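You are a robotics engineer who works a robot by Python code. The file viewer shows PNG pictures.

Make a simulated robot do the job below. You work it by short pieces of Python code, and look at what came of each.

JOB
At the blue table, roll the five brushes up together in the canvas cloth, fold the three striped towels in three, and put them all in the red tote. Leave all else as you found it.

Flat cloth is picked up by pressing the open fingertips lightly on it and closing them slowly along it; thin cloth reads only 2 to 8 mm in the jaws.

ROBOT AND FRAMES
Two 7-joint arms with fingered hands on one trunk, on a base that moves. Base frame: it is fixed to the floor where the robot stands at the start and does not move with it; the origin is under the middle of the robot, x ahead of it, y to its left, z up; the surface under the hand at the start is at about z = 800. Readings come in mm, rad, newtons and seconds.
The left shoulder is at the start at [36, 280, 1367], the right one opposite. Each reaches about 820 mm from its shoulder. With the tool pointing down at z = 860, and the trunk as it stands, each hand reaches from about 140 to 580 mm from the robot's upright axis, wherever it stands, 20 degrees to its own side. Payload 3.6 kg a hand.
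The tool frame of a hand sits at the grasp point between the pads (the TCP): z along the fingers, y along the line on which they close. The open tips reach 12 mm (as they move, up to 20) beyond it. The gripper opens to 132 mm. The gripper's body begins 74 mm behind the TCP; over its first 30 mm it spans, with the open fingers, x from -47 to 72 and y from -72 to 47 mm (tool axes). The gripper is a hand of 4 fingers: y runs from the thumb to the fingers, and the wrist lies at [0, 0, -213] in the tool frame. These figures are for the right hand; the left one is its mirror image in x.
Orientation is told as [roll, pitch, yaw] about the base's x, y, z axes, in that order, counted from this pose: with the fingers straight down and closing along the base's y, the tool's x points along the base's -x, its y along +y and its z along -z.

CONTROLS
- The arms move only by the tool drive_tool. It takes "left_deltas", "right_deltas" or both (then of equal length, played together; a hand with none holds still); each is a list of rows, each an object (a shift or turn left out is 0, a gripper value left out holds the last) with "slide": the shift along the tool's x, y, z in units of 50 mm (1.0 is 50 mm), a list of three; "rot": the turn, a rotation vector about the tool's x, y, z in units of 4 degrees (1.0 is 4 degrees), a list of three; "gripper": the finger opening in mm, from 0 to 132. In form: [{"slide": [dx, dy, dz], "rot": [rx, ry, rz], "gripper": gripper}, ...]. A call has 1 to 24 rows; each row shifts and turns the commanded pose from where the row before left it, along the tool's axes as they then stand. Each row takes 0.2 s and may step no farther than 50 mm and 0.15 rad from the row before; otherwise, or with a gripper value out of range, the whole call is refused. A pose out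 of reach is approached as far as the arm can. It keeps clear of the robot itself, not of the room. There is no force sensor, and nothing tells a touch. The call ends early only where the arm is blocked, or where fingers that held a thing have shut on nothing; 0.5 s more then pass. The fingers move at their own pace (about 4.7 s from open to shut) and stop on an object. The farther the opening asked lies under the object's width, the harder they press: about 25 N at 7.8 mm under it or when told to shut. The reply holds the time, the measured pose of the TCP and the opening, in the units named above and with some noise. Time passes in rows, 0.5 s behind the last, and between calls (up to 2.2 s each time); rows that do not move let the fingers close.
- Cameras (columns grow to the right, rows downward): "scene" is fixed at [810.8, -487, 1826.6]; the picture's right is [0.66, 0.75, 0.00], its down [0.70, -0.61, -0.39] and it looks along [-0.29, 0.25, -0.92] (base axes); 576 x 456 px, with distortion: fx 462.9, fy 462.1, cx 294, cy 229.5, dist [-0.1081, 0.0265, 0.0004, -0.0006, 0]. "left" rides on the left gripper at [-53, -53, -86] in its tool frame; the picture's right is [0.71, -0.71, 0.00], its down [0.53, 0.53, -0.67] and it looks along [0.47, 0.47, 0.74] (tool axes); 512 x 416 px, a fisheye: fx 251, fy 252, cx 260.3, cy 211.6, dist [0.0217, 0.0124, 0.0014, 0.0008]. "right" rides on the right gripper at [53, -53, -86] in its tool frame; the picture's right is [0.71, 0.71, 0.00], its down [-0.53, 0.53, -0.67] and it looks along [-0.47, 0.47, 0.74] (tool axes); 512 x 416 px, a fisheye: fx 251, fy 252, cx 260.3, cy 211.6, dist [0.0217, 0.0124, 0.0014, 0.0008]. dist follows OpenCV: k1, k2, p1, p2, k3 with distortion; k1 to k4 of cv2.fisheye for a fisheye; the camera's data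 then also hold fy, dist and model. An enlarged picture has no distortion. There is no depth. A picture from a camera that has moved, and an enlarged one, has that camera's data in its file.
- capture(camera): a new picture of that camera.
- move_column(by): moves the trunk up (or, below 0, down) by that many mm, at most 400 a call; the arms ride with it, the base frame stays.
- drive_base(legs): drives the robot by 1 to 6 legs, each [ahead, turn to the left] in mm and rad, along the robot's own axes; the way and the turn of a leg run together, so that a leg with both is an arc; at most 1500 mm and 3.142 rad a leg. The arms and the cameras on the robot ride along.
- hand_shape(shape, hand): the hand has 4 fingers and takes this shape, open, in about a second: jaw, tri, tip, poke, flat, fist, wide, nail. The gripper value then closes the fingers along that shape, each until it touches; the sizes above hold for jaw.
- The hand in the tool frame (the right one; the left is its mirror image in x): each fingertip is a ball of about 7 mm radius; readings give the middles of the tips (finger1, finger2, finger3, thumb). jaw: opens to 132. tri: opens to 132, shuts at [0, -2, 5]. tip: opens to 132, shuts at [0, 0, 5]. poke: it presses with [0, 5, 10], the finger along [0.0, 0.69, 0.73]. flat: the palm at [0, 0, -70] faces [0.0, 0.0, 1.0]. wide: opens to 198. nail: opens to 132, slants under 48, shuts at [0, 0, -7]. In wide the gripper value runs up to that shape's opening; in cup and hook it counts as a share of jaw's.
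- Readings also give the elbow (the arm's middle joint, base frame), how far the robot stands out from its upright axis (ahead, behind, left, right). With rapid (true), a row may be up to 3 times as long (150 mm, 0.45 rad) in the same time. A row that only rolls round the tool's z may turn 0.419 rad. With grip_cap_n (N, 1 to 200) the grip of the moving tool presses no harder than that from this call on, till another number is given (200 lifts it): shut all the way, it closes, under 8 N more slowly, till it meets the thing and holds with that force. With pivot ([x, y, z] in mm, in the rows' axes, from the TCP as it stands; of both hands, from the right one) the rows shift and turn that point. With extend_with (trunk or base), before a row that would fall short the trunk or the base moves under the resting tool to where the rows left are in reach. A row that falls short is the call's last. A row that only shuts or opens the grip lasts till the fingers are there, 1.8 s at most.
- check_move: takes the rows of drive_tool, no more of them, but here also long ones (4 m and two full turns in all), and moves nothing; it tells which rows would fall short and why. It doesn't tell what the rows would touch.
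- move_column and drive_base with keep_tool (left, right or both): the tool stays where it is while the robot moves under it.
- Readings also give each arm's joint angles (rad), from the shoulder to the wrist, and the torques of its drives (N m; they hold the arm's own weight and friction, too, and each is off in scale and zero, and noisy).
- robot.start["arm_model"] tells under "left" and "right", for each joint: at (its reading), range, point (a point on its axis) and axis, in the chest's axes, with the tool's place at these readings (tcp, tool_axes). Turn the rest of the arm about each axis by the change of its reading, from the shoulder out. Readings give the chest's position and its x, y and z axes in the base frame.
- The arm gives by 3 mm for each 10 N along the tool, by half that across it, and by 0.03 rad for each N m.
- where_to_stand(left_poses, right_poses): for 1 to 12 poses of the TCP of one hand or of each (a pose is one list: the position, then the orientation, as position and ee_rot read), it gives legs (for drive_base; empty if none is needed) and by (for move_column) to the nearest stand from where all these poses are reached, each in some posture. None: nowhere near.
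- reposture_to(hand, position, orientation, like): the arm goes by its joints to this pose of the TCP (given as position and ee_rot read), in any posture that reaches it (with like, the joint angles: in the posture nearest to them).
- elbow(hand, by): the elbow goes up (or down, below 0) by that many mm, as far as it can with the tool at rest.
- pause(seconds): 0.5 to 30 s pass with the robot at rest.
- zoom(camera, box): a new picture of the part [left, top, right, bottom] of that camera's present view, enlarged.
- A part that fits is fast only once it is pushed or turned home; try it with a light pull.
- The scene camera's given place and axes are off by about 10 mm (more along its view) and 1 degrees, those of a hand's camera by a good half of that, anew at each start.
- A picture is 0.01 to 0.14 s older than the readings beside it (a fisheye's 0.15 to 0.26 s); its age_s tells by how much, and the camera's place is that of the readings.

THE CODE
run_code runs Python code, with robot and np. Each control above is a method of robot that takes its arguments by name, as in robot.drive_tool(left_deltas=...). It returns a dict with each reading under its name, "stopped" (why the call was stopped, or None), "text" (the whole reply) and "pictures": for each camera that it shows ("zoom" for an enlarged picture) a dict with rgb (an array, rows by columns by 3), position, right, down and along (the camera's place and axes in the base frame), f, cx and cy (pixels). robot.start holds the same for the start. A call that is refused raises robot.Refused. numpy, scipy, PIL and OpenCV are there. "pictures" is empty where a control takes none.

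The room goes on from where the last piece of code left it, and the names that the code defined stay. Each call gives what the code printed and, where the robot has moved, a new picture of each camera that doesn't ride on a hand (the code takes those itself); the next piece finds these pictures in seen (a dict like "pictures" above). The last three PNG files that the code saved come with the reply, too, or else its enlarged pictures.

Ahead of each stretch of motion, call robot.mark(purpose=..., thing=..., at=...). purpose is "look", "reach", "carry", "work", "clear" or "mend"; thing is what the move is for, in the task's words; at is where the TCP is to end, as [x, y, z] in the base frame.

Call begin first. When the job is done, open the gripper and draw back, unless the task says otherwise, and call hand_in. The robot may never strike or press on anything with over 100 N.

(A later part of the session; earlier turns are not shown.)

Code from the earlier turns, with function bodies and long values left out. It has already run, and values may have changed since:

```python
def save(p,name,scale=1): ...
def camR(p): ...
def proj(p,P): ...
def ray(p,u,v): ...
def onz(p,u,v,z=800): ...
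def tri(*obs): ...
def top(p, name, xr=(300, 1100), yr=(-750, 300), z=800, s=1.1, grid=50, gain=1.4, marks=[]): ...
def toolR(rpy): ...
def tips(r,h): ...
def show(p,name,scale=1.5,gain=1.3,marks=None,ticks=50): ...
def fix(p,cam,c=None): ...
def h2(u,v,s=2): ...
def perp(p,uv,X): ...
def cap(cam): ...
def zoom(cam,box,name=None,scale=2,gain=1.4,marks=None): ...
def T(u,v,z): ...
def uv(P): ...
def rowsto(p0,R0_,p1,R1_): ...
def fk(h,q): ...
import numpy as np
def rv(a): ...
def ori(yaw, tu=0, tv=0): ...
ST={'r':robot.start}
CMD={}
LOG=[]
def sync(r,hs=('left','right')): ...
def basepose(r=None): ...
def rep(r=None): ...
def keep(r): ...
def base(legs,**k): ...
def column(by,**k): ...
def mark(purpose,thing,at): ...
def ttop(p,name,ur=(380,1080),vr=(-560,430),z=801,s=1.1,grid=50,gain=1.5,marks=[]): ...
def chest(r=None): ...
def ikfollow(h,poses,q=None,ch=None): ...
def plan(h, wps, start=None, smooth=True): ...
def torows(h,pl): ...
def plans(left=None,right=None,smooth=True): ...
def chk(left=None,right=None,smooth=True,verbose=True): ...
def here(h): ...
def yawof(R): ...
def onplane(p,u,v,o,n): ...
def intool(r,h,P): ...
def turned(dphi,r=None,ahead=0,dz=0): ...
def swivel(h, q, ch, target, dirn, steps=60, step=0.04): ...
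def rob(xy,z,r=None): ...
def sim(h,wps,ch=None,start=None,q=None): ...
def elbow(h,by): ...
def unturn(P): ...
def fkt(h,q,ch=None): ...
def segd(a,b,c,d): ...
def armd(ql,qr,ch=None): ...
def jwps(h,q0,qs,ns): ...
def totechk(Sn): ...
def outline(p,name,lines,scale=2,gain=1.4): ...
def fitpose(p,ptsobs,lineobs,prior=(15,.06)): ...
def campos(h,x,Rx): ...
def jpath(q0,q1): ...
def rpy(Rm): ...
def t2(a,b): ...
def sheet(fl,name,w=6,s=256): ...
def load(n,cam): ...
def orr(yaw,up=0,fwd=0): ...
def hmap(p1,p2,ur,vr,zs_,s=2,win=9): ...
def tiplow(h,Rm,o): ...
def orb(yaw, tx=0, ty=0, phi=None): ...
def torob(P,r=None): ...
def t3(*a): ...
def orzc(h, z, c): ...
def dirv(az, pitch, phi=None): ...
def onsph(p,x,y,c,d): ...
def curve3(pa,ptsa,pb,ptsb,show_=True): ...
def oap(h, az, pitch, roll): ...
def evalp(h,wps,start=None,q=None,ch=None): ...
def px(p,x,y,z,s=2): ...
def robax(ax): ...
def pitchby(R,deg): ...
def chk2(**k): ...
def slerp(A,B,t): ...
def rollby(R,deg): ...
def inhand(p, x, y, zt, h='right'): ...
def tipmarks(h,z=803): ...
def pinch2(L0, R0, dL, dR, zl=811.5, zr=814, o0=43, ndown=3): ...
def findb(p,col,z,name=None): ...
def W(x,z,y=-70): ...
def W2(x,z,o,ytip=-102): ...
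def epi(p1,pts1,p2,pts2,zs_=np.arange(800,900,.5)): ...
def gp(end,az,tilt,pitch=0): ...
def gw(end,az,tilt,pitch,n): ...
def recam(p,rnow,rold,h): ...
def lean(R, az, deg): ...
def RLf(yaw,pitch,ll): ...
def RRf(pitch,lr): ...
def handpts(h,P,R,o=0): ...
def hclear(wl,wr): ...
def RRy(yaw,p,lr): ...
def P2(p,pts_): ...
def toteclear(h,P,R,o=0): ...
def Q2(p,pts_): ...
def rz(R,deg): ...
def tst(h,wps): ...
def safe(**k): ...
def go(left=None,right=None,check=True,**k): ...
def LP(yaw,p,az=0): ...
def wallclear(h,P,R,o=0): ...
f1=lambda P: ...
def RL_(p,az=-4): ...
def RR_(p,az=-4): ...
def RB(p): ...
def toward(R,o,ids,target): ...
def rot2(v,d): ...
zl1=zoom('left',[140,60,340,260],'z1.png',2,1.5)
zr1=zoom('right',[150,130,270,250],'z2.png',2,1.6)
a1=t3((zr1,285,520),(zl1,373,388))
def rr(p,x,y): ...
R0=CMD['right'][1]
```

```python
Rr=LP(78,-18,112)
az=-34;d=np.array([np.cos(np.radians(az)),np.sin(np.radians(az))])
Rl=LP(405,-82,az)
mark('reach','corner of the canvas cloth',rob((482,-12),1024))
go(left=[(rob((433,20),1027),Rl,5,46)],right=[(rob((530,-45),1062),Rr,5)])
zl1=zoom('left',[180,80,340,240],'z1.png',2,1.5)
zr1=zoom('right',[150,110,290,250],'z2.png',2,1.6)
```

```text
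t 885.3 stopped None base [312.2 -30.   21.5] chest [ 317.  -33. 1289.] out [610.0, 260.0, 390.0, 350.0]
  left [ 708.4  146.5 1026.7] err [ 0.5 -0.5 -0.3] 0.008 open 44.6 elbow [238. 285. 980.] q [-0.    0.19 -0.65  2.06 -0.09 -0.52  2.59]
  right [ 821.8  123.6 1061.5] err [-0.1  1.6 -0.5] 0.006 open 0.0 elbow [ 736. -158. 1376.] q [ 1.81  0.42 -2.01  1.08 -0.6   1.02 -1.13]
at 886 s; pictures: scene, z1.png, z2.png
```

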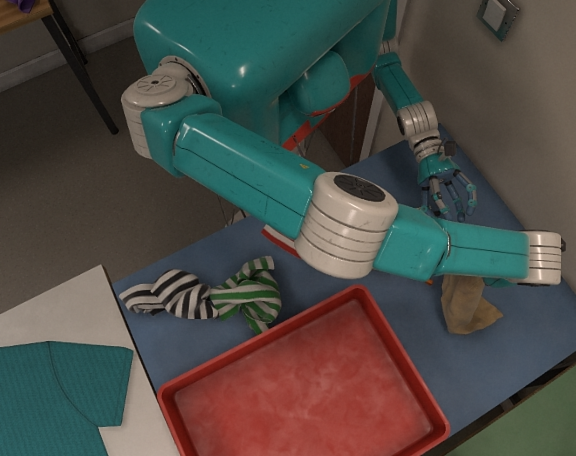

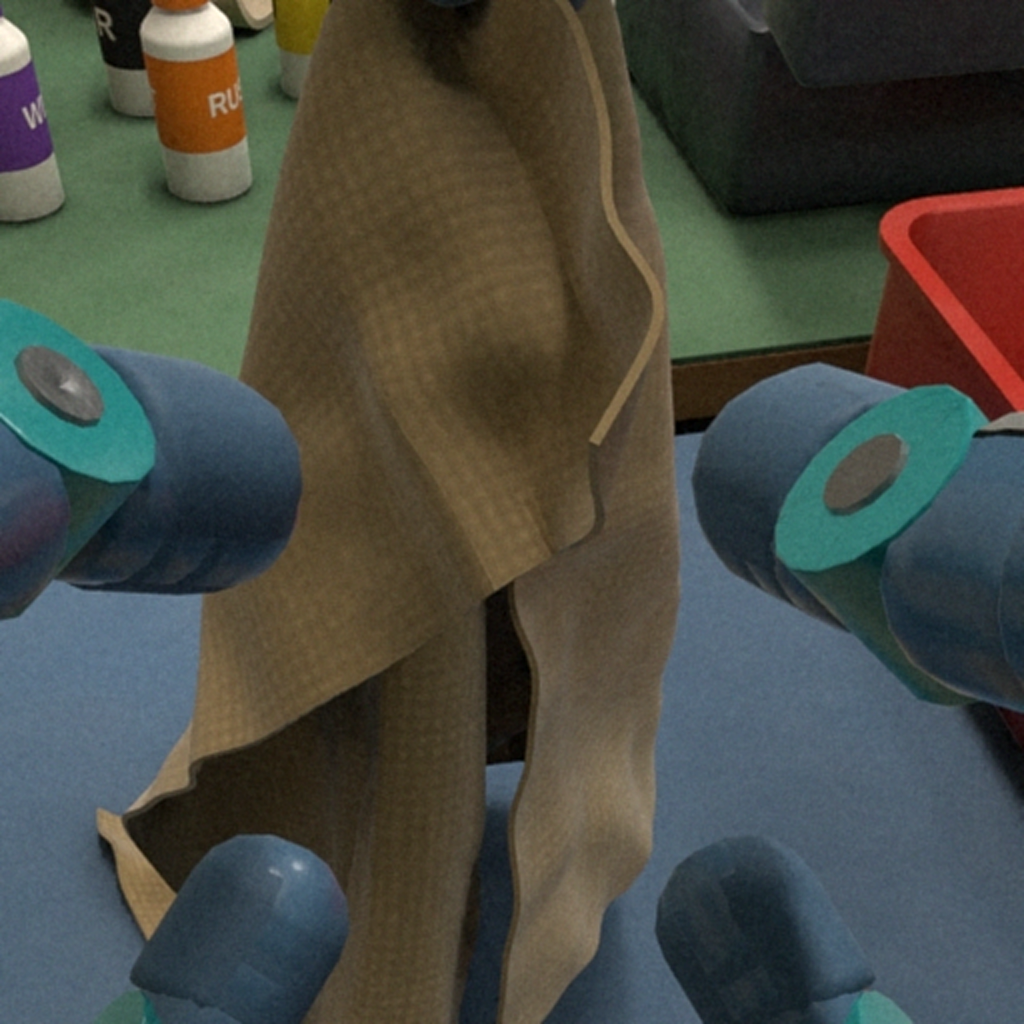

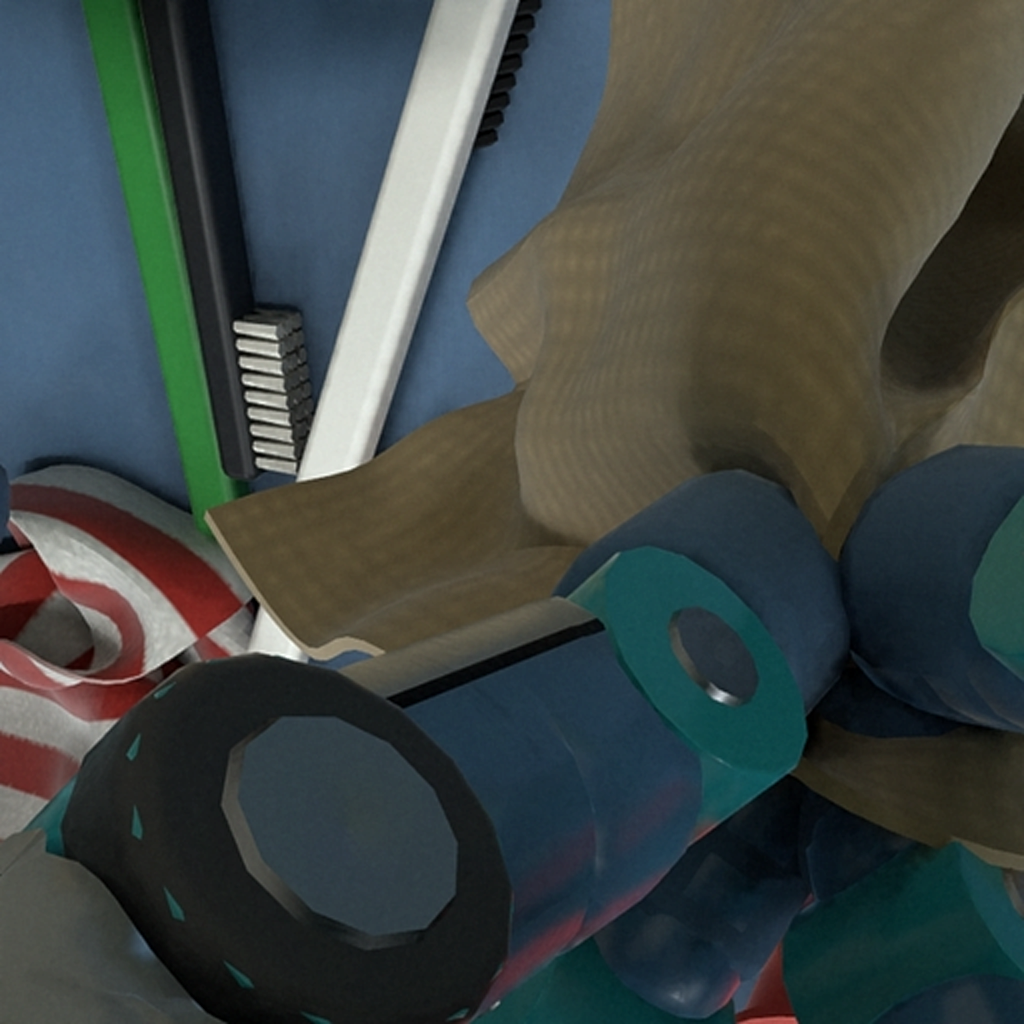

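```python
c_=t3((zr1,205,516),(zl1,595,443))
a1=t3((zr1,315,655),(zl1,660,300))
a2=t3((zr1,352,642),(zl1,612,220))
b1=t3((zr1,362,465),(zl1,602,520))
b2=t3((zr1,425,425),(zl1,555,552))
b3=t3((zr1,515,390),(zl1,490,595))
for nm,(x,y) in dict(C=(595,443),a1=(660,300),b1=(602,520),b2=(555,552)).items():
    o,dv=rr(zl1,x,y);ref=dict(C=c_,a1=a1,b1=b1,b2=b2)[nm];s_=np.dot(ref-o,dv);p_=o+dv*s_
    print(nm,np.round(torob(p_),1),'tool',np.round(CMD['left'][1].T@(p_-CMD['left'][0]),1))
print(tips(ST['r'],'left'))
```

```text
uv [ 754.  128. 1023.] rob [ 469.  -15. 1023.] [1.3, 1.3]
uv [ 766.  117. 1031.] rob [ 476.  -29. 1031.] [0.9, 0.9]
uv [ 774.  121. 1036.] rob [ 484.  -29. 1036.] [0.9, 0.9]
uv [ 761.  125. 1008.] rob [ 474.  -20. 1008.] [2.0, 2.0]
uv [ 765.  128. 1001.] rob [ 479.  -19. 1001.] [0.5, 0.5]
uv [771. 131. 992.] rob [486. -18. 992.] [3.0, 3.0]
C [ 468.1  -16.  1023.1] tool [ 5.1 -9.4 49.3]
a1 [ 475.6  -29.4 1030.9] tool [  3.2 -21.1  61.8]
b1 [ 473.3  -21.7 1008.2] tool [16.  -0.9 58.8]
b2 [ 479.   -19.4 1001.1] tool [17.1  7.3 63.2]
[[ 738.784    6.336 1046.254]
 [ 734.982    9.037 1005.417]
 [ 716.138  -29.14  1006.331]
 [ 721.452  -31.227 1046.375]]
at 886 s; pictures: none, as the robot has not moved
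```

```python
mark('reach','corner of the canvas cloth',rob((480,-25),1020))
go(left=[(rob((456,-6),1023),Rl,2,46),(rob((480,-25),1020),Rl,2)])
zl2=zoom('left',[180,100,340,260],'z0.png',1.5,1.5)
go(left=[(None,None,1,0)],grip_cap_n=20)
keep(robot.pause(seconds=0.5))
zl1=zoom('left',[180,100,340,260],'z1.png',1.5,1.5)
zr1=zoom('right',[150,110,330,290],'z2.png',1.5,1.6)
```

```text
t 887.2 stopped None base [312.2 -30.   21.5] chest [ 317.  -33. 1289.] out [610.0, 260.0, 350.0, 350.0]
  left [ 768.1  121.6 1019.3] err [ 0.  -0.8 -0.7] 0.008 open 44.8 elbow [294. 256. 983.] q [ 0.13  0.04 -0.63  1.83 -0.11 -0.48  2.57]
  right [ 821.7  123.6 1061.6] err [-0.2  1.6 -0.4] 0.007 open 0.0 elbow [ 736. -158. 1376.] q [ 1.81  0.42 -2.01  1.08 -0.6   1.02 -1.13]
t 889.9 stopped None base [312.2 -30.   21.5] chest [ 317.  -33. 1289.] out [610.0, 260.0, 350.0, 350.0]
  left [ 768.   121.8 1019. ] err [-0.1 -0.6 -1. ] 0.008 open 0.0 elbow [294. 256. 983.] q [ 0.13  0.04 -0.63  1.83 -0.11 -0.48  2.57]
  right [ 821.7  123.6 1061.4] err [-0.2  1.6 -0.6] 0.007 open 0.0 elbow [ 736. -158. 1376.] q [ 1.81  0.42 -2.01  1.08 -0.6   1.02 -1.13]
at 891 s; pictures: scene, z0.png, z1.png, z2.png
```

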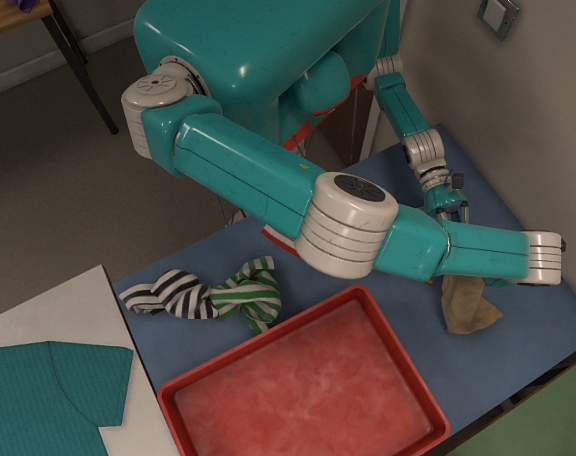

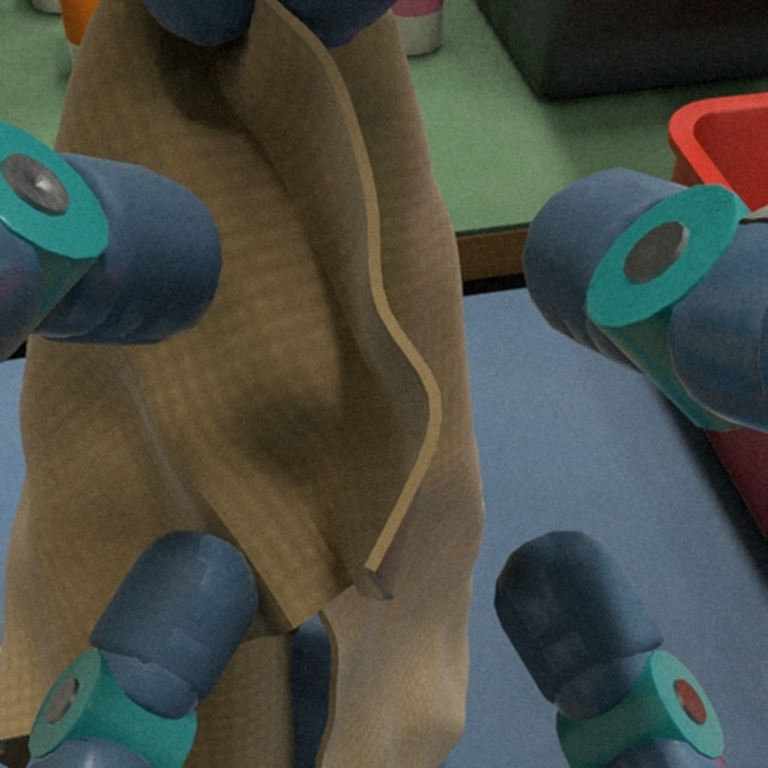

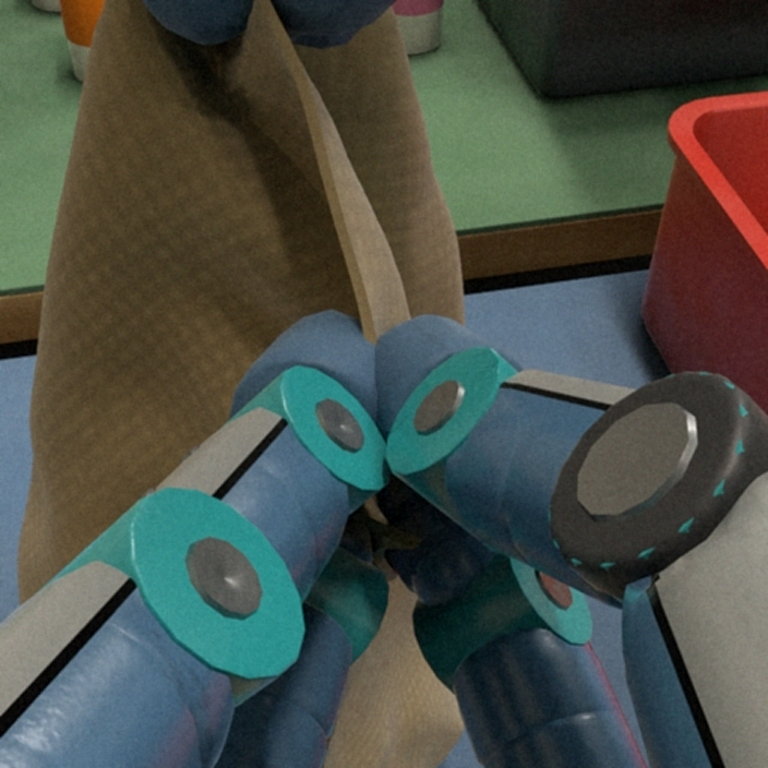

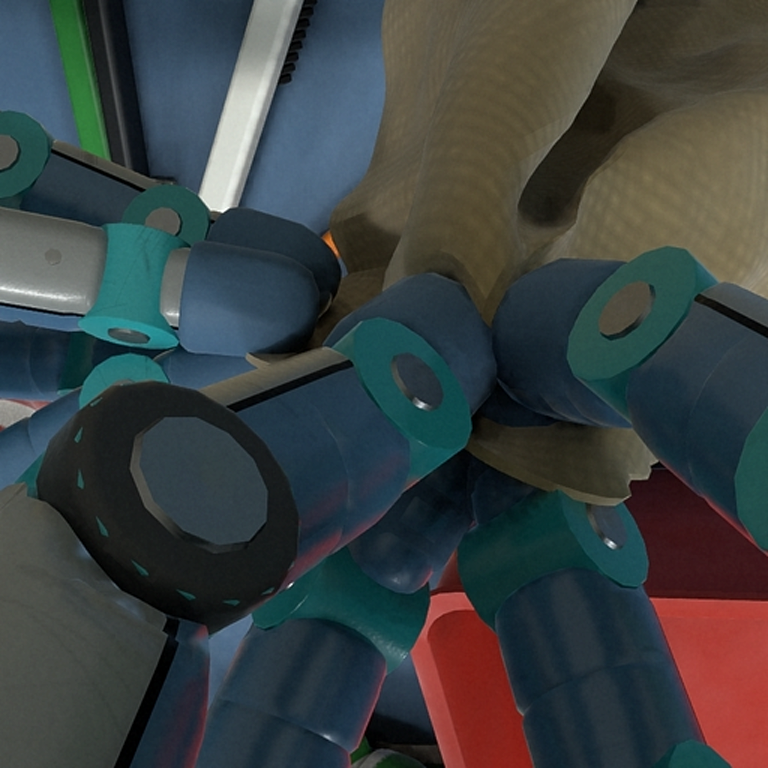

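```python
WL=[(rob((490,15),1050),LP(395,-68,-32),5),(rob((540,85),1085),LP(372,-56,-26),5),(rob((620,160),1115),LP(352,-47,-20),6)]
WR=[(rob((560,-70),1070),LP(105,-15,65),5),(rob((600,-85),1095),LP(125,-28,25),5),(rob((640,-95),1120),LP(125,-42,10),6)]
for i in (1,2,3):
    tst('left',WL[:i]);tst('right',WR[:i])
print(hclear([(T(*w[0]),w[1]) for w in WL],[(T(*w[0]),w[1]) for w in WR]))
for a_,b_ in zip(WL,WR):
    pl_=T(*a_[0])+a_[1][:,2]*5;pr_=T(*b_[0])+b_[1][:,2]*5;dd=torob(pr_)-torob(pl_);print(np.round(np.linalg.norm(dd)),np.round(np.degrees(np.arctan2(dd[1],dd[0]))))
for az in (-10,-20):
  for yaw in (345,360):
    lay=[(rob((660,165),1090),LP(yaw,-45,az),3),(rob((577,165),1012),LP(yaw,-42,az),3),(rob((457,165),892),LP(yaw,-35,az),4),(rob((425,165),845),LP(yaw,-28,az),2)]
    print(az,yaw);tst('left',[(rob((620,160),1115),LP(352,-47,-20),10)]+lay)
```

```text
left q [ 0.31  0.18 -0.61  2.02  0.04 -0.98  2.49] elbow vmax 311 zmin 985 rob [ 145.  309. 1001.] err 0.0 ['every row is in reach']
right q [ 1.94  0.46 -2.18  1.23 -0.65  0.76 -0.74] elbow vmax -163 zmin 1383 rob [ 337. -278. 1414.] err 0.0 ['every row is in reach']
left q [ 0.59  0.4  -0.54  1.99  0.32 -1.29  2.25] elbow vmax 392 zmin 984 rob [ 229.  363. 1062.] err 0.0 ['every row is in reach']
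right q [ 2.13  0.39 -2.47  1.4  -0.68  0.34 -0.24] elbow vmax -143 zmin 1383 rob [ 315. -246. 1462.] err 0.0 ['every row is in reach']
left q [ 0.84  0.57 -0.51  1.7   0.62 -1.32  1.89] elbow vmax 442 zmin 984 rob [ 283.  396. 1141.] err 0.0 ['every row is in reach']
right q [ 2.31  0.15 -2.57  1.48 -0.9   0.01  0.5 ] elbow vmax -80 zmin 1383 rob [ 279. -163. 1483.] err 122.8 ['every row is in reach']
[52, 96, 146]
107.0 -51.0
177.0 -71.0
254.0 -86.0
-10 345
left q [ 0.45  0.63 -0.99  1.87  0.3  -1.27  2.3 ] elbow vmax 467 zmin 993 rob [ 178.  429. 1060.] err 0.0 ['every row is in reach']
-10 360
left q [ 0.39  0.59 -0.92  1.87  0.28 -1.29  2.49] elbow vmax 467 zmin 993 rob [ 165.  422. 1048.] err 0.0 ['every row is in reach']
-20 345
left q [ 0.44  0.67 -0.97  1.87  0.39 -1.17  2.1 ] elbow vmax 467 zmin 993 rob [ 175.  441. 1065.] err 0.0 ['every row is in reach']
-20 360
left q [ 0.39  0.63 -0.9   1.87  0.37 -1.2   2.3 ] elbow vmax 467 zmin 993 rob [ 163.  434. 1054.] err 0.0 ['every row is in reach']
at 891 s; pictures: scene
```

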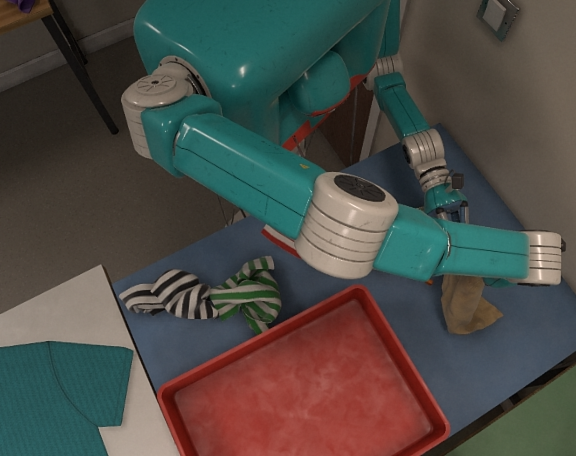

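```python
for r in LOG[-62:]:
    if 'left_position' in r:
        print(round(r['time']),'L',np.round(torob(np.array(r['left_position']))).astype(int),np.round(r['left_joint angles'],2),'ev',round(uv(np.array(r['left_elbow']))[1]),round(r['left_opening']),'| R',np.round(torob(np.array(r['right_position']))).astype(int),np.round(r['right_joint angles'],2),round(r['right_elbow'][2]),round(r['right_opening']),round(r['chest position'][2]))
```

```text
2 -0.3   1.69 -0.11 -1.74  2.66] ev 197 0 | R [348 -84 830] [ 1.4   0.39 -2.05  1.58  1.46 -1.03 -0.73] 1245 70 1289
689 L [317 186 827] [ 0.14 -0.15 -0.33  1.67 -0.13 -1.73  2.68] ev 189 0 | R [344 -79 822] [ 1.41  0.35 -2.09  1.65  1.27 -1.02 -0.53] 1242 0 1289
693 L [318 187 827] [ 0.14 -0.15 -0.33  1.67 -0.13 -1.73  2.68] ev 189 0 | R [344 -77 842] [ 1.47  0.38 -2.09  1.71  1.3  -1.02 -0.52] 1261 0 1289
697 L [318 187 827] [ 0.14 -0.15 -0.33  1.67 -0.13 -1.73  2.68] ev 189 0 | R [347 -82 838] [ 1.45  0.38 -2.09  1.7   1.29 -1.02 -0.52] 1258 66 1289
701 L [318 187 827] [ 0.14 -0.15 -0.33  1.67 -0.13 -1.73  2.68] ev 189 0 | R [338 -66 819] [ 1.41  0.32 -2.09  1.63  1.28 -1.02 -0.52] 1238 2 1289
702 L [318 187 839] [ 0.15 -0.15 -0.32  1.7  -0.13 -1.77  2.67] ev 188 0 | R [341 -64 844] [ 1.46  0.35 -2.06  1.69  1.31 -1.05 -0.52] 1258 2 1289
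706 L [344 193 883] [ 0.24 -0.15 -0.3   1.75 -0.13 -1.85  2.65] ev 202 0 | R [377 -57 896] [ 1.56  0.49 -2.01  1.78  1.32 -0.99 -0.57] 1302 3 1289
710 L [389 200 992] [ 0.37 -0.11 -0.34  1.95 -0.17 -1.9   2.62] ev 227 0 | R [ 440  -46 1002] [ 1.74  0.7  -1.99  2.02  1.   -0.98 -0.36] 1378 3 1290
717 L [ 444 -145  991] [ 0.39 -0.08 -0.36  1.95 -0.13 -1.91  2.65] ev 184 0 | R [ 298 -350 1002] [ 1.74  0.7  -1.99  2.02  1.   -0.98 -0.36] 1378 2 1290
733 L [ 443 -144 1100] [ 0.36 -0.1  -0.46  2.25 -0.38 -1.81  2.58] ev 177 0 | R [ 296 -349 1110] [ 1.88  0.76 -1.94  2.32  0.68 -1.35 -0.07] 1424 0 1290
737 L [ 455  113 1100] [ 0.38 -0.05 -0.48  2.26 -0.34 -1.83  2.64] ev 251 0 | R [ 453 -140 1110] [ 1.88  0.76 -1.94  2.32  0.68 -1.35 -0.07] 1423 0 1289
742 L [ 415  135 1050] [-0.07 -0.04 -0.59  2.35 -0.56 -1.32  2.62] ev 211 49 | R [ 519  -20 1215] [ 2.04  0.51 -1.76  1.92  0.88 -1.36 -0.24] 1459 0 1290
753 L [425  54 965] [-0.14  0.01 -0.69  2.   -0.66 -0.77  2.59] ev 214 59 | R [ 504  -51 1205] [ 1.94  0.3  -1.53  1.17  1.64 -1.79  0.6 ] 1415 0 1289
761 L [420 -10 977] [-0.08 -0.14 -0.84  1.84 -0.99 -0.91  3.  ] ev 175 56 | R [ 504  -51 1205] [ 1.94  0.3  -1.53  1.17  1.64 -1.8   0.59] 1414 0 1289
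763 L [420 -15 975] [-0.12 -0.14 -0.79  1.86 -0.87 -0.78  2.76] ev 172 56 | R [ 504  -51 1205] [ 1.94  0.3  -1.53  1.17  1.64 -1.8   0.59] 1414 0 1289
766 L [472 -29 960] [ 0.09 -0.13 -0.74  1.67 -0.83 -0.78  2.91] ev 197 56 | R [ 504  -51 1206] [ 1.94  0.3  -1.53  1.17  1.64 -1.8   0.59] 1415 0 1289
768 L [481 -32 954] [ 0.13 -0.12 -0.75  1.62 -0.84 -0.78  2.96] ev 203 32 | R [ 504  -51 1205] [ 1.94  0.3  -1.53  1.17  1.64 -1.8   0.59] 1414 0 1289
771 L [481 -32 954] [ 0.13 -0.12 -0.75  1.62 -0.84 -0.78  2.96] ev 203 0 | R [ 504  -51 1205] [ 1.94  0.3  -1.53  1.17  1.64 -1.8   0.59] 1414 0 1289
774 L [ 425  142 1120] [ 0.3  -0.02 -0.49  2.44 -0.39 -1.84  2.06] ev 253 0 | R [ 392 -114 1090] [ 1.86  0.57 -1.94  2.43  0.68 -1.54  0.14] 1408 0 1290
774 L [ 426  142 1120] [ 0.3  -0.02 -0.49  2.44 -0.39 -1.84  2.06] ev 253 0 | R [ 392 -114 1090] [ 1.86  0.57 -1.94  2.43  0.69 -1.54  0.14] 1408 0 1290
786 L [682 107 848] [ 0.76 -0.05 -0.24  0.61 -0.26 -0.42  2.28] ev 272 0 | R [ 630 -147  840] [ 1.33  0.24 -2.14  0.93  0.74 -0.64 -0.78] 1206 0 1290
790 L [713 108 898] [ 0.77 -0.07 -0.12  0.62 -0.61 -0.25  2.48] ev 269 31 | R [ 689 -149  883] [ 1.31  0.2  -2.13  0.77  0.45 -0.63 -0.62] 1197 34 1290
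794 L [478  93 867] [ 0.74 -0.16 -0.09  0.98  0.05 -1.86  2.58] ev 242 40 | R [ 449 -102  868] [ 1.19  0.41 -1.51  1.2   1.53 -1.25  0.34] 1193 39 1289
798 L [469  96 837] [ 0.7  -0.14 -0.14  0.95  0.08 -1.78  2.6 ] ev 244 40 | R [ 450 -101  819] [ 1.13  0.32 -1.55  1.02  1.52 -1.18  0.24] 1167 0 1289
802 L [460  92 816] [ 0.67 -0.16 -0.15  0.91  0.07 -1.72  2.6 ] ev 239 0 | R [449 -89 820] [ 1.14  0.28 -1.55  0.99  1.52 -1.19  0.25] 1166 0 1289
806 L [ 670   87 1091] [ 1.   -0.04 -0.1   1.19 -0.02 -1.49  2.69] ev 276 0 | R [ 660  -92 1092] [ 1.57  0.47 -1.52  1.2   1.06 -1.11  0.52] 1318 0 1290
812 L [ 556   49 1194] [ 0.8  -0.13 -0.32  1.88 -0.26 -1.74  2.76] ev 244 0 | R [ 450 -124  990] [ 1.54  0.65 -2.22  2.18 -0.16 -1.32 -0.03] 1307 57 1289
812 L [ 556   48 1194] [ 0.8  -0.13 -0.33  1.88 -0.26 -1.73  2.76] ev 244 0 | R [ 450 -124  990] [ 1.54  0.65 -2.22  2.18 -0.16 -1.32 -0.03] 1307 57 1289
819 L [ 460  -63 1205] [ 1.23  0.13 -0.36  1.14  1.54 -1.79  1.14] ev 313 0 | R [ 485 -194 1004] [ 1.45  0.83 -2.33  1.25 -2.47 -1.14  1.44] 1298 57 1290
820 L [ 460  -63 1205] [ 1.23  0.13 -0.36  1.15  1.54 -1.79  1.15] ev 313 0 | R [ 485 -194 1004] [ 1.45  0.84 -2.33  1.25 -2.47 -1.14  1.44] 1298 57 1290
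823 L [ 460  -63 1205] [ 1.23  0.13 -0.36  1.15  1.54 -1.79  1.15] ev 313 0 | R [ 494 -116 1142] [ 1.67  0.81 -2.23  1.3  -2.5  -1.24  1.46] 1360 30 1290
825 L [ 460  -63 1205] [ 1.23  0.13 -0.36  1.15  1.54 -1.79  1.15] ev 313 0 | R [ 480  -90 1142] [ 1.69  0.8  -2.21  1.39 -2.47 -1.16  1.43] 1365 30 1290
832 L [ 460  -63 1205] [ 1.23  0.13 -0.36  1.15  1.54 -1.79  1.15] ev 313 0 | R [ 502 -104  995] [ 1.44  0.61 -2.26  1.09 -2.48 -1.11  1.44] 1272 44 1290
835 L [ 460  -63 1205] [ 1.21  0.04 -0.22  1.14  1.39 -1.89  1.14] ev 292 0 | R [ 502 -104  995] [ 1.44  0.61 -2.26  1.08 -2.48 -1.12  1.44] 1272 44 1289
841 L [ 545   37 1248] [ 0.89 -0.13 -0.4   1.9  -0.37 -1.77  2.78] ev 244 0 | R [435 -13 985] [ 0.48  0.23 -1.42  1.41 -1.56 -1.31 -1.84] 1019 70 1290
842 L [ 545   37 1248] [ 0.89 -0.13 -0.4   1.9  -0.37 -1.77  2.77] ev 243 0 | R [435 -14 985] [ 0.48  0.23 -1.42  1.41 -1.56 -1.31 -1.84] 1019 70 1290
850 L [ 540   35 1249] [ 1.03 -0.15 -0.47  1.74 -0.49 -1.96  2.99] ev 233 0 | R [462  20 985] [ 0.56  0.06 -1.4   1.12 -1.61 -1.36 -1.43] 1024 60 1288
851 L [ 540   35 1250] [ 1.03 -0.15 -0.47  1.74 -0.49 -1.96  2.99] ev 232 0 | R [461  19 985] [ 0.55  0.06 -1.4   1.12 -1.61 -1.36 -1.43] 1024 60 1288
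853 L [ 540   35 1250] [ 1.03 -0.15 -0.47  1.74 -0.49 -1.96  2.99] ev 232 0 | R [ 509   38 1018] [ 0.68 -0.03 -1.34  0.93 -1.62 -1.34 -1.72] 1047 56 1288
855 L [ 540   35 1250] [ 1.03 -0.15 -0.47  1.74 -0.49 -1.96  2.99] ev 232 0 | R [ 527   49 1024] [ 0.72 -0.05 -1.33  0.88 -1.6  -1.28 -1.73] 1056 56 1288
859 L [ 540   35 1250] [ 1.03 -0.15 -0.47  1.74 -0.49 -1.96  2.99] ev 232 0 | R [ 527   49 1024] [ 0.72 -0.05 -1.33  0.88 -1.6  -1.28 -1.73] 1056 0 1288
862 L [ 669  106 1125] [ 0.97 -0.07 -0.01  1.32 -0.09 -1.52  2.61] ev 271 0 | R [ 660  -98 1077] [ 1.49  0.74 -1.79  1.25 -0.07  0.16 -1.77] 1311 0 1289
863 L [ 668  106 1125] [ 0.97 -0.07 -0.01  1.32 -0.09 -1.52  2.61] ev 271 0 | R [ 660  -99 1076] [ 1.5   0.74 -1.8   1.25 -0.06  0.17 -1.76] 1313 0 1289
869 L [414 124 852] [ 0.05 -0.08 -0.4   1.83 -0.21 -1.49  2.68] ev 217 0 | R [459 -82 851] [ 1.61  0.36 -2.42  1.58 -0.15 -0.23 -1.74] 1299 0 1289
870 L [408 122 874] [ 0.05 -0.09 -0.41  1.9  -0.22 -1.57  2.68] ev 215 0 | R [437 -84 925] [ 1.51  0.72 -2.15  1.87 -0.15 -0.29 -1.72] 1307 0 1289
874 L [375  34 975] [-0.1   0.21 -0.78  2.19 -0.27 -0.89  2.37] ev 275 49 | R [ 500  -78 1015] [ 2.11  0.32 -2.56  1.58  0.06  0.32 -1.58] 1449 0 1289
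878 L [404  -5 985] [-0.2  -0.11 -0.77  1.98 -0.71 -0.73  2.55] ev 172 52 | R [ 508  -53 1040] [ 2.17  0.26 -2.57  1.52  0.15  0.39 -0.02] 1460 0 1289
880 L [ 418   15 1003] [-0.19 -0.05 -0.73  1.97 -0.84 -0.54  2.57] ev 191 39 | R [ 508  -54 1039] [ 2.17  0.26 -2.57  1.52  0.15  0.39 -0.02] 1460 0 1289
882 L [ 437    0 1025] [-0.06  0.01 -0.65  2.01 -0.3  -0.53  2.57] ev 225 41 | R [ 525  -41 1061] [ 1.88  0.39 -2.15  1.1  -0.42  0.97 -0.55] 1392 0 1289
885 L [ 433   19 1027] [-0.    0.19 -0.65  2.06 -0.09 -0.52  2.59] ev 285 45 | R [ 530  -44 1062] [ 1.81  0.42 -2.01  1.08 -0.6   1.02 -1.13] 1376 0 1289
887 L [ 480  -26 1019] [ 0.13  0.04 -0.63  1.83 -0.11 -0.48  2.57] ev 256 45 | R [ 530  -43 1062] [ 1.81  0.42 -2.01  1.08 -0.6   1.02 -1.13] 1376 0 1289
890 L [ 480  -25 1019] [ 0.13  0.04 -0.63  1.83 -0.11 -0.48  2.57] ev 256 0 | R [ 530  -43 1061] [ 1.81  0.42 -2.01  1.08 -0.6   1.02 -1.13] 1376 0 1289
890 L [ 480  -26 1019] [ 0.13  0.04 -0.63  1.84 -0.11 -0.48  2.57] ev 256 0 | R [ 531  -43 1061] [ 1.81  0.42 -2.01  1.08 -0.6   1.02 -1.13] 1376 0 1289
at 891 s; pictures: none, as the robot has not moved
```

```python
for yaw,az in ((405,-4),(375,0),(355,5),(345,10)):
    WL=[(rob((490,15),1050),LP(405+(yaw-405)*.25,-70,-24+az*.2),5),(rob((545,85),1085),LP(405+(yaw-405)*.65,-56,-10+az*.6),5),(rob((630,160),1115),LP(yaw,-44,az),6)]
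    print(yaw,az);tst('left',WL)
    Q,E,e=evalp('left',WL+[(rob((660,165),1090),LP(yaw,-42,az),2),(rob((577,165),1012),LP(yaw,-40,az),3),(rob((457,165),892),LP(yaw,-33,az),4),(rob((425,165),845),LP(yaw,-26,az),2)])
    print('   lay',np.round(Q[-1],2),E[:,1].max().round(),e)
for yaw,az in ((135,0),(125,15),(115,30),(150,-10)):
    WR=[(rob((560,-70),1070),LP(105,-15,65),5),(rob((600,-85),1095),LP((105+yaw)/2+5,-28,(65+az)/2-5),5),(rob((640,-95),1120),LP(yaw,-40,az),6)]
    print(yaw,az);tst('right',WR)
```

```text
405 -4
left q [ 0.79 -0.01 -0.02  1.61 -0.06 -1.6   2.53] elbow vmax 290 zmin 983 rob [ 268.  238. 1086.] err 0.0 ['every row is in reach']
   lay [ 0.02 -0.07 -0.27  1.83 -0.15 -1.42  2.55] 296.0 0.025120882529786625
375 0
left q [ 0.81  0.11 -0.18  1.6   0.03 -1.61  2.23] elbow vmax 324 zmin 983 rob [ 279.  271. 1095.] err 0.0 ['every row is in reach']
   lay [ 0.09  0.1  -0.43  1.83 -0.08 -1.46  2.3 ] 326.0 0.02517632275134714
355 5
left q [ 0.84  0.17 -0.27  1.59  0.03 -1.64  2.04] elbow vmax 337 zmin 983 rob [ 286.  282. 1104.] err 0.0 ['every row is in reach']
   lay [ 0.14  0.17 -0.51  1.82 -0.07 -1.49  2.15] 338.0 0.025344309422010235
345 10
left q [ 0.86  0.16 -0.3   1.56 -0.02 -1.67  1.96] elbow vmax 334 zmin 983 rob [ 290.  277. 1109.] err 0.0 ['every row is in reach']
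   lay [ 0.16  0.16 -0.53  1.8  -0.1  -1.52  2.08] 335.0 0.03385785062802794
135 0
right q [ 2.2   0.25 -2.57  1.37 -1.34  0.36  0.72] elbow vmax -105 zmin 1383 rob [ 304. -200. 1465.] err 14.5 ['every row is in reach']
125 15
right q [ 2.23  0.26 -2.57  1.43 -0.81  0.08  0.19] elbow vmax -108 zmin 1383 rob [ 298. -201. 1476.] err 62.9 ['every row is in reach']
115 30
right q [ 2.1   0.47 -2.47  1.39 -0.63  0.13 -0.27] elbow vmax -164 zmin 1383 rob [ 319. -272. 1459.] err 0.0 ['every row is in reach']
150 -10
right q [ 2.2   0.18 -2.57  1.3  -1.23  0.49  0.53] elbow vmax -89 zmin 1383 rob [ 302. -182. 1457.] err 4.4 ['every row is in reach']
at 891 s; pictures: scene
```

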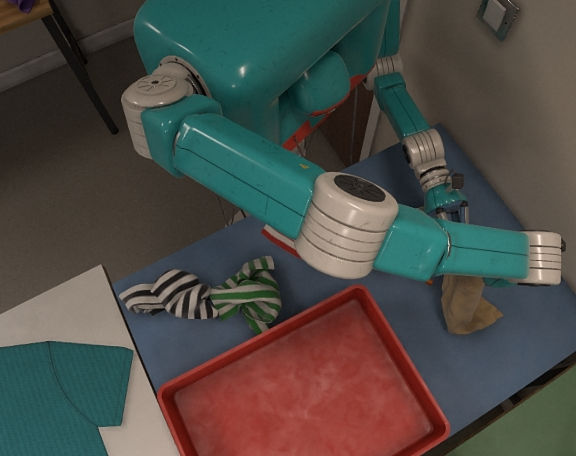

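```python
mark('work','edge of the canvas cloth (slide the pinch to the next corner)',rob((572,-68),1072))
go(right=[(rob((572,-68),1072),LP(92,-16,90),6)],grip_cap_n=2)
zl1=zoom('left',[160,40,380,260],'z1.png',1.5,1.5)
zr1=zoom('right',[150,110,350,310],'z2.png',1.5,1.6)
print(ST['r']['right_fingertips'],ST['r']['left_fingertips'])
```

```text
t 892.2 stopped None base [312.2 -30.   21.5] chest [ 317.  -33. 1289.] out [640.0, 260.0, 350.0, 350.0]
  left [ 772.9  121.  1022.7] err [ 4.8 -1.3  2.7] 0.012 open 0.0 elbow [299. 255. 984.] q [ 0.14  0.04 -0.62  1.82 -0.11 -0.48  2.57]
  right [ 863.   117.9 1066.9] err [-6.4  1.9 -5.1] 0.023 open 0.0 elbow [ 738. -161. 1376.] q [ 1.81  0.43 -2.04  1.01 -0.62  0.99 -1.05]
[[8.0, 0.3, 5.8], [-0.5, 7.4, 10.3], [-13.1, 0.0, 8.5], [0.2, -6.1, 6.5]] [[-6.5, 0.4, 9.5], [-0.4, 6.2, 10.3], [7.2, -0.6, 8.3], [0.2, -7.0, 7.1]]
at 893 s; pictures: scene, z1.png, z2.png
```

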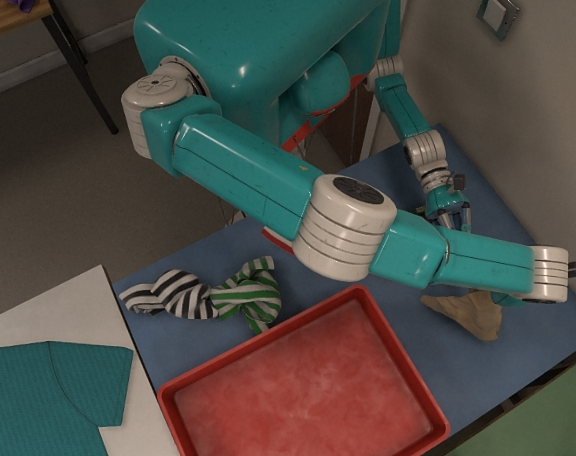

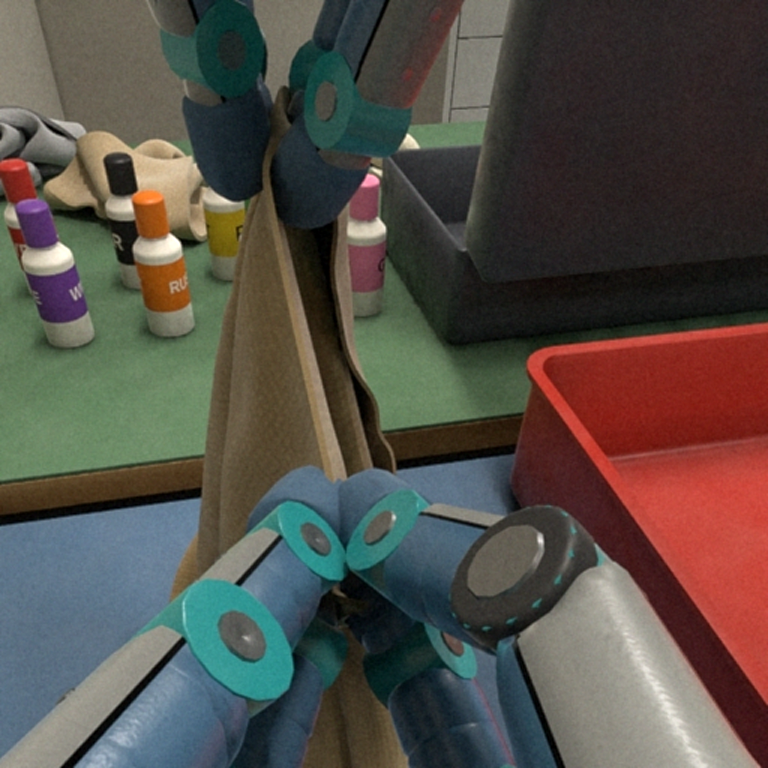

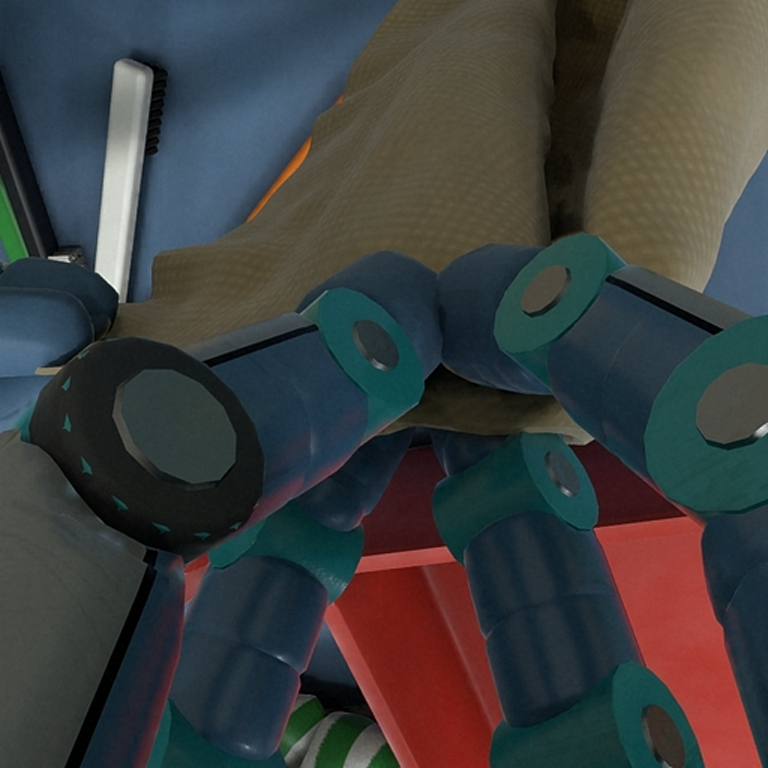

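```python
go(right=[(None,None,2,0)],grip_cap_n=1,check=False)
print(ST['r']['right_fingertips'],ST['r']['left_fingertips'])
print(ST['r']['text'][-600:])
```

```text
t 896.0 stopped None base [312.2 -30.   21.5] chest [ 317.  -33. 1289.] out [640.0, 260.0, 350.0, 350.0]
  left [ 772.3  121.2 1022.2] err [ 4.2 -1.2  2.2] 0.011 open 0.0 elbow [298. 255. 984.] q [ 0.14  0.04 -0.62  1.83 -0.11 -0.48  2.57]
  right [ 863.9  118.  1067.5] err [-5.5  2.  -4.5] 0.019 open 0.0 elbow [ 738. -161. 1376.] q [ 1.81  0.43 -2.04  1.01 -0.62  0.99 -1.05]
[[7.8, 0.6, 7.3], [-0.5, 7.4, 10.3], [-12.1, -0.4, 6.9], [0.8, -5.8, 7.7]] [[-6.5, 0.4, 9.5], [-0.4, 6.2, 10.3], [7.2, -0.6, 8.3], [0.2, -7.0, 7.1]]
ape: jaw
right_fingertips: [[7.8, 0.6, 7.3], [-0.5, 7.4, 10.3], [-12.1, -0.4, 6.9], [0.8, -5.8, 7.7]]
right_joint angles: [1.812, 0.431, -2.039, 1.007, -0.62, 0.993, -1.049]
right_joint torques: [20.19, 9.17, 3.73, -7.65, -1.13, -1.57, 0.08]
right_elbow: [685.8, -316.1, 1376.0]
right joints allow a turn about the tool's z of: [4.363, -2.094]
trunk travel left (down, up): [-566.0, 109.0]
robot x, y, heading: [298.5, -96.3, 0.158]
stands out: [640.0, 260.0, 350.0, 350.0]
chest position: [302.9, -100.6, 1288.7]
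chest axes: [[0.9883, 0.1524, -0.0039], [-0.1524, 0.9883, 0.0], [0.0038, 0.0006, 1.0]]
at 896 s; pictures: scene
```

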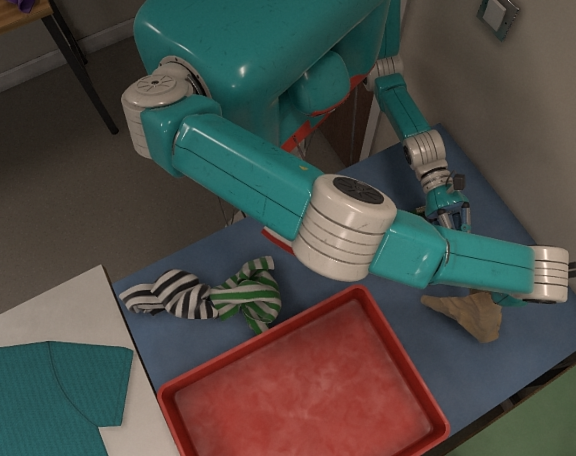

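```python
print(ST['r']['time'],torob(CMD['left'][0]),torob(CMD['right'][0]))
mark('work','edge of the canvas cloth (slide the pinch to the next corner)',rob((572,-68),1072))
go(right=[(None,None,1,3.2)],check=False)
print(ST['r']['right_fingertips'],ST['r']['left_fingertips'])
zr1=zoom('right',[150,110,350,310],'z2.png',1.5,1.6)
```

```text
896.0 [ 480.  -25. 1020.] [ 572.  -68. 1072.]
t 897.6 stopped None base [312.2 -30.   21.5] chest [ 317.  -33. 1289.] out [650.0, 260.0, 350.0, 350.0]
  left [ 769.4  121.2 1019.5] err [ 1.3 -1.1 -0.5] 0.008 open 0.0 elbow [295. 255. 983.] q [ 0.13  0.04 -0.63  1.83 -0.11 -0.48  2.57]
  right [ 868.9  117.3 1070.6] err [-0.6  1.4 -1.4] 0.009 open 7.4 elbow [ 738. -162. 1377.] q [ 1.81  0.44 -2.04  1.   -0.62  0.99 -1.05]
[[9.0, 0.2, 5.5], [-0.3, 11.0, 4.7], [-9.6, 0.7, 5.6], [-0.4, -10.5, 5.3]] [[-6.5, 0.4, 9.5], [-0.4, 6.2, 10.3], [7.2, -0.6, 8.3], [0.2, -7.0, 7.1]]
at 898 s; pictures: scene, z2.png
```

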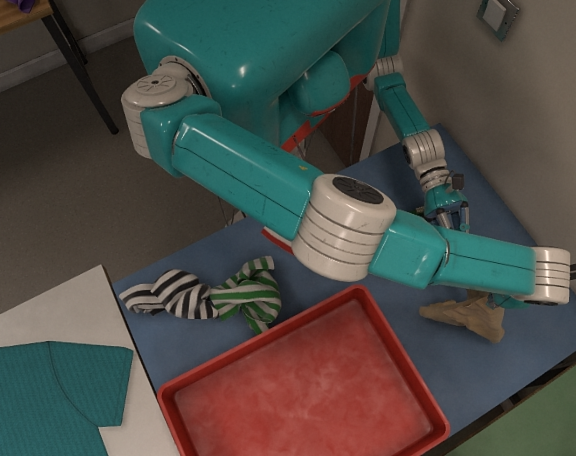

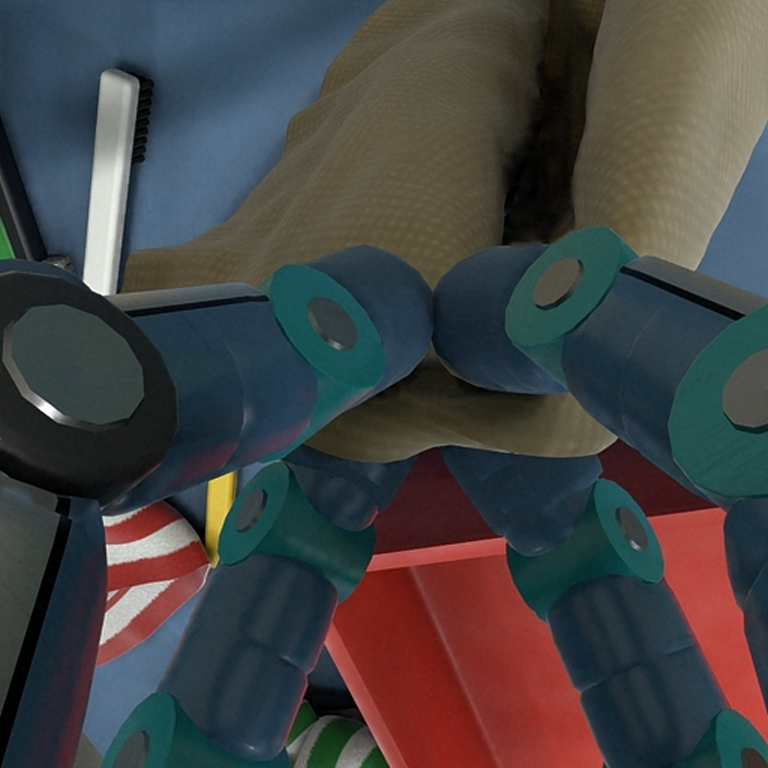

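```python
mark('work','edge of the canvas cloth (slide the pinch to the next corner)',rob((582,-75),1080))
go(left=[(rob((508,48),1066),LP(398,-66,-18),7)],right=[(rob((582,-75),1080),LP(102,-18,64),7)])
print(ST['r']['right_fingertips'],ST['r']['left_fingertips'])
zr1=zoom('right',[150,110,350,310],'z2.png',1.5,1.6)
l=cap('left');show(l,'l.png',2,1.3)
```

```text
t 899.9 stopped None base [312.2 -30.   21.5] chest [ 318.  -33. 1289.] out [660.0, 260.0, 340.0, 350.0]
  left [ 768.9  199.3 1066.2] err [ 1.5 -1.2  0.2] 0.009 open 0.0 elbow [341. 255. 996.] q [ 0.27 -0.01 -0.5   2.03 -0.19 -1.14  2.53]
  right [ 881.8  114.5 1079.2] err [ 0.5  1.4 -0.8] 0.009 open 6.7 elbow [ 733. -171. 1409.] q [ 1.91  0.48 -2.16  1.16 -0.6   0.77 -0.75]
[[7.7, 0.3, 5.3], [-0.5, 10.7, 5.5], [-8.8, -0.4, 6.1], [-0.4, -10.5, 5.3]] [[-6.5, 0.4, 9.5], [-0.4, 6.2, 10.3], [7.0, 0.0, 6.7], [0.0, -5.7, 7.3]]
at 901 s; pictures: scene, z2.png, l.png
```

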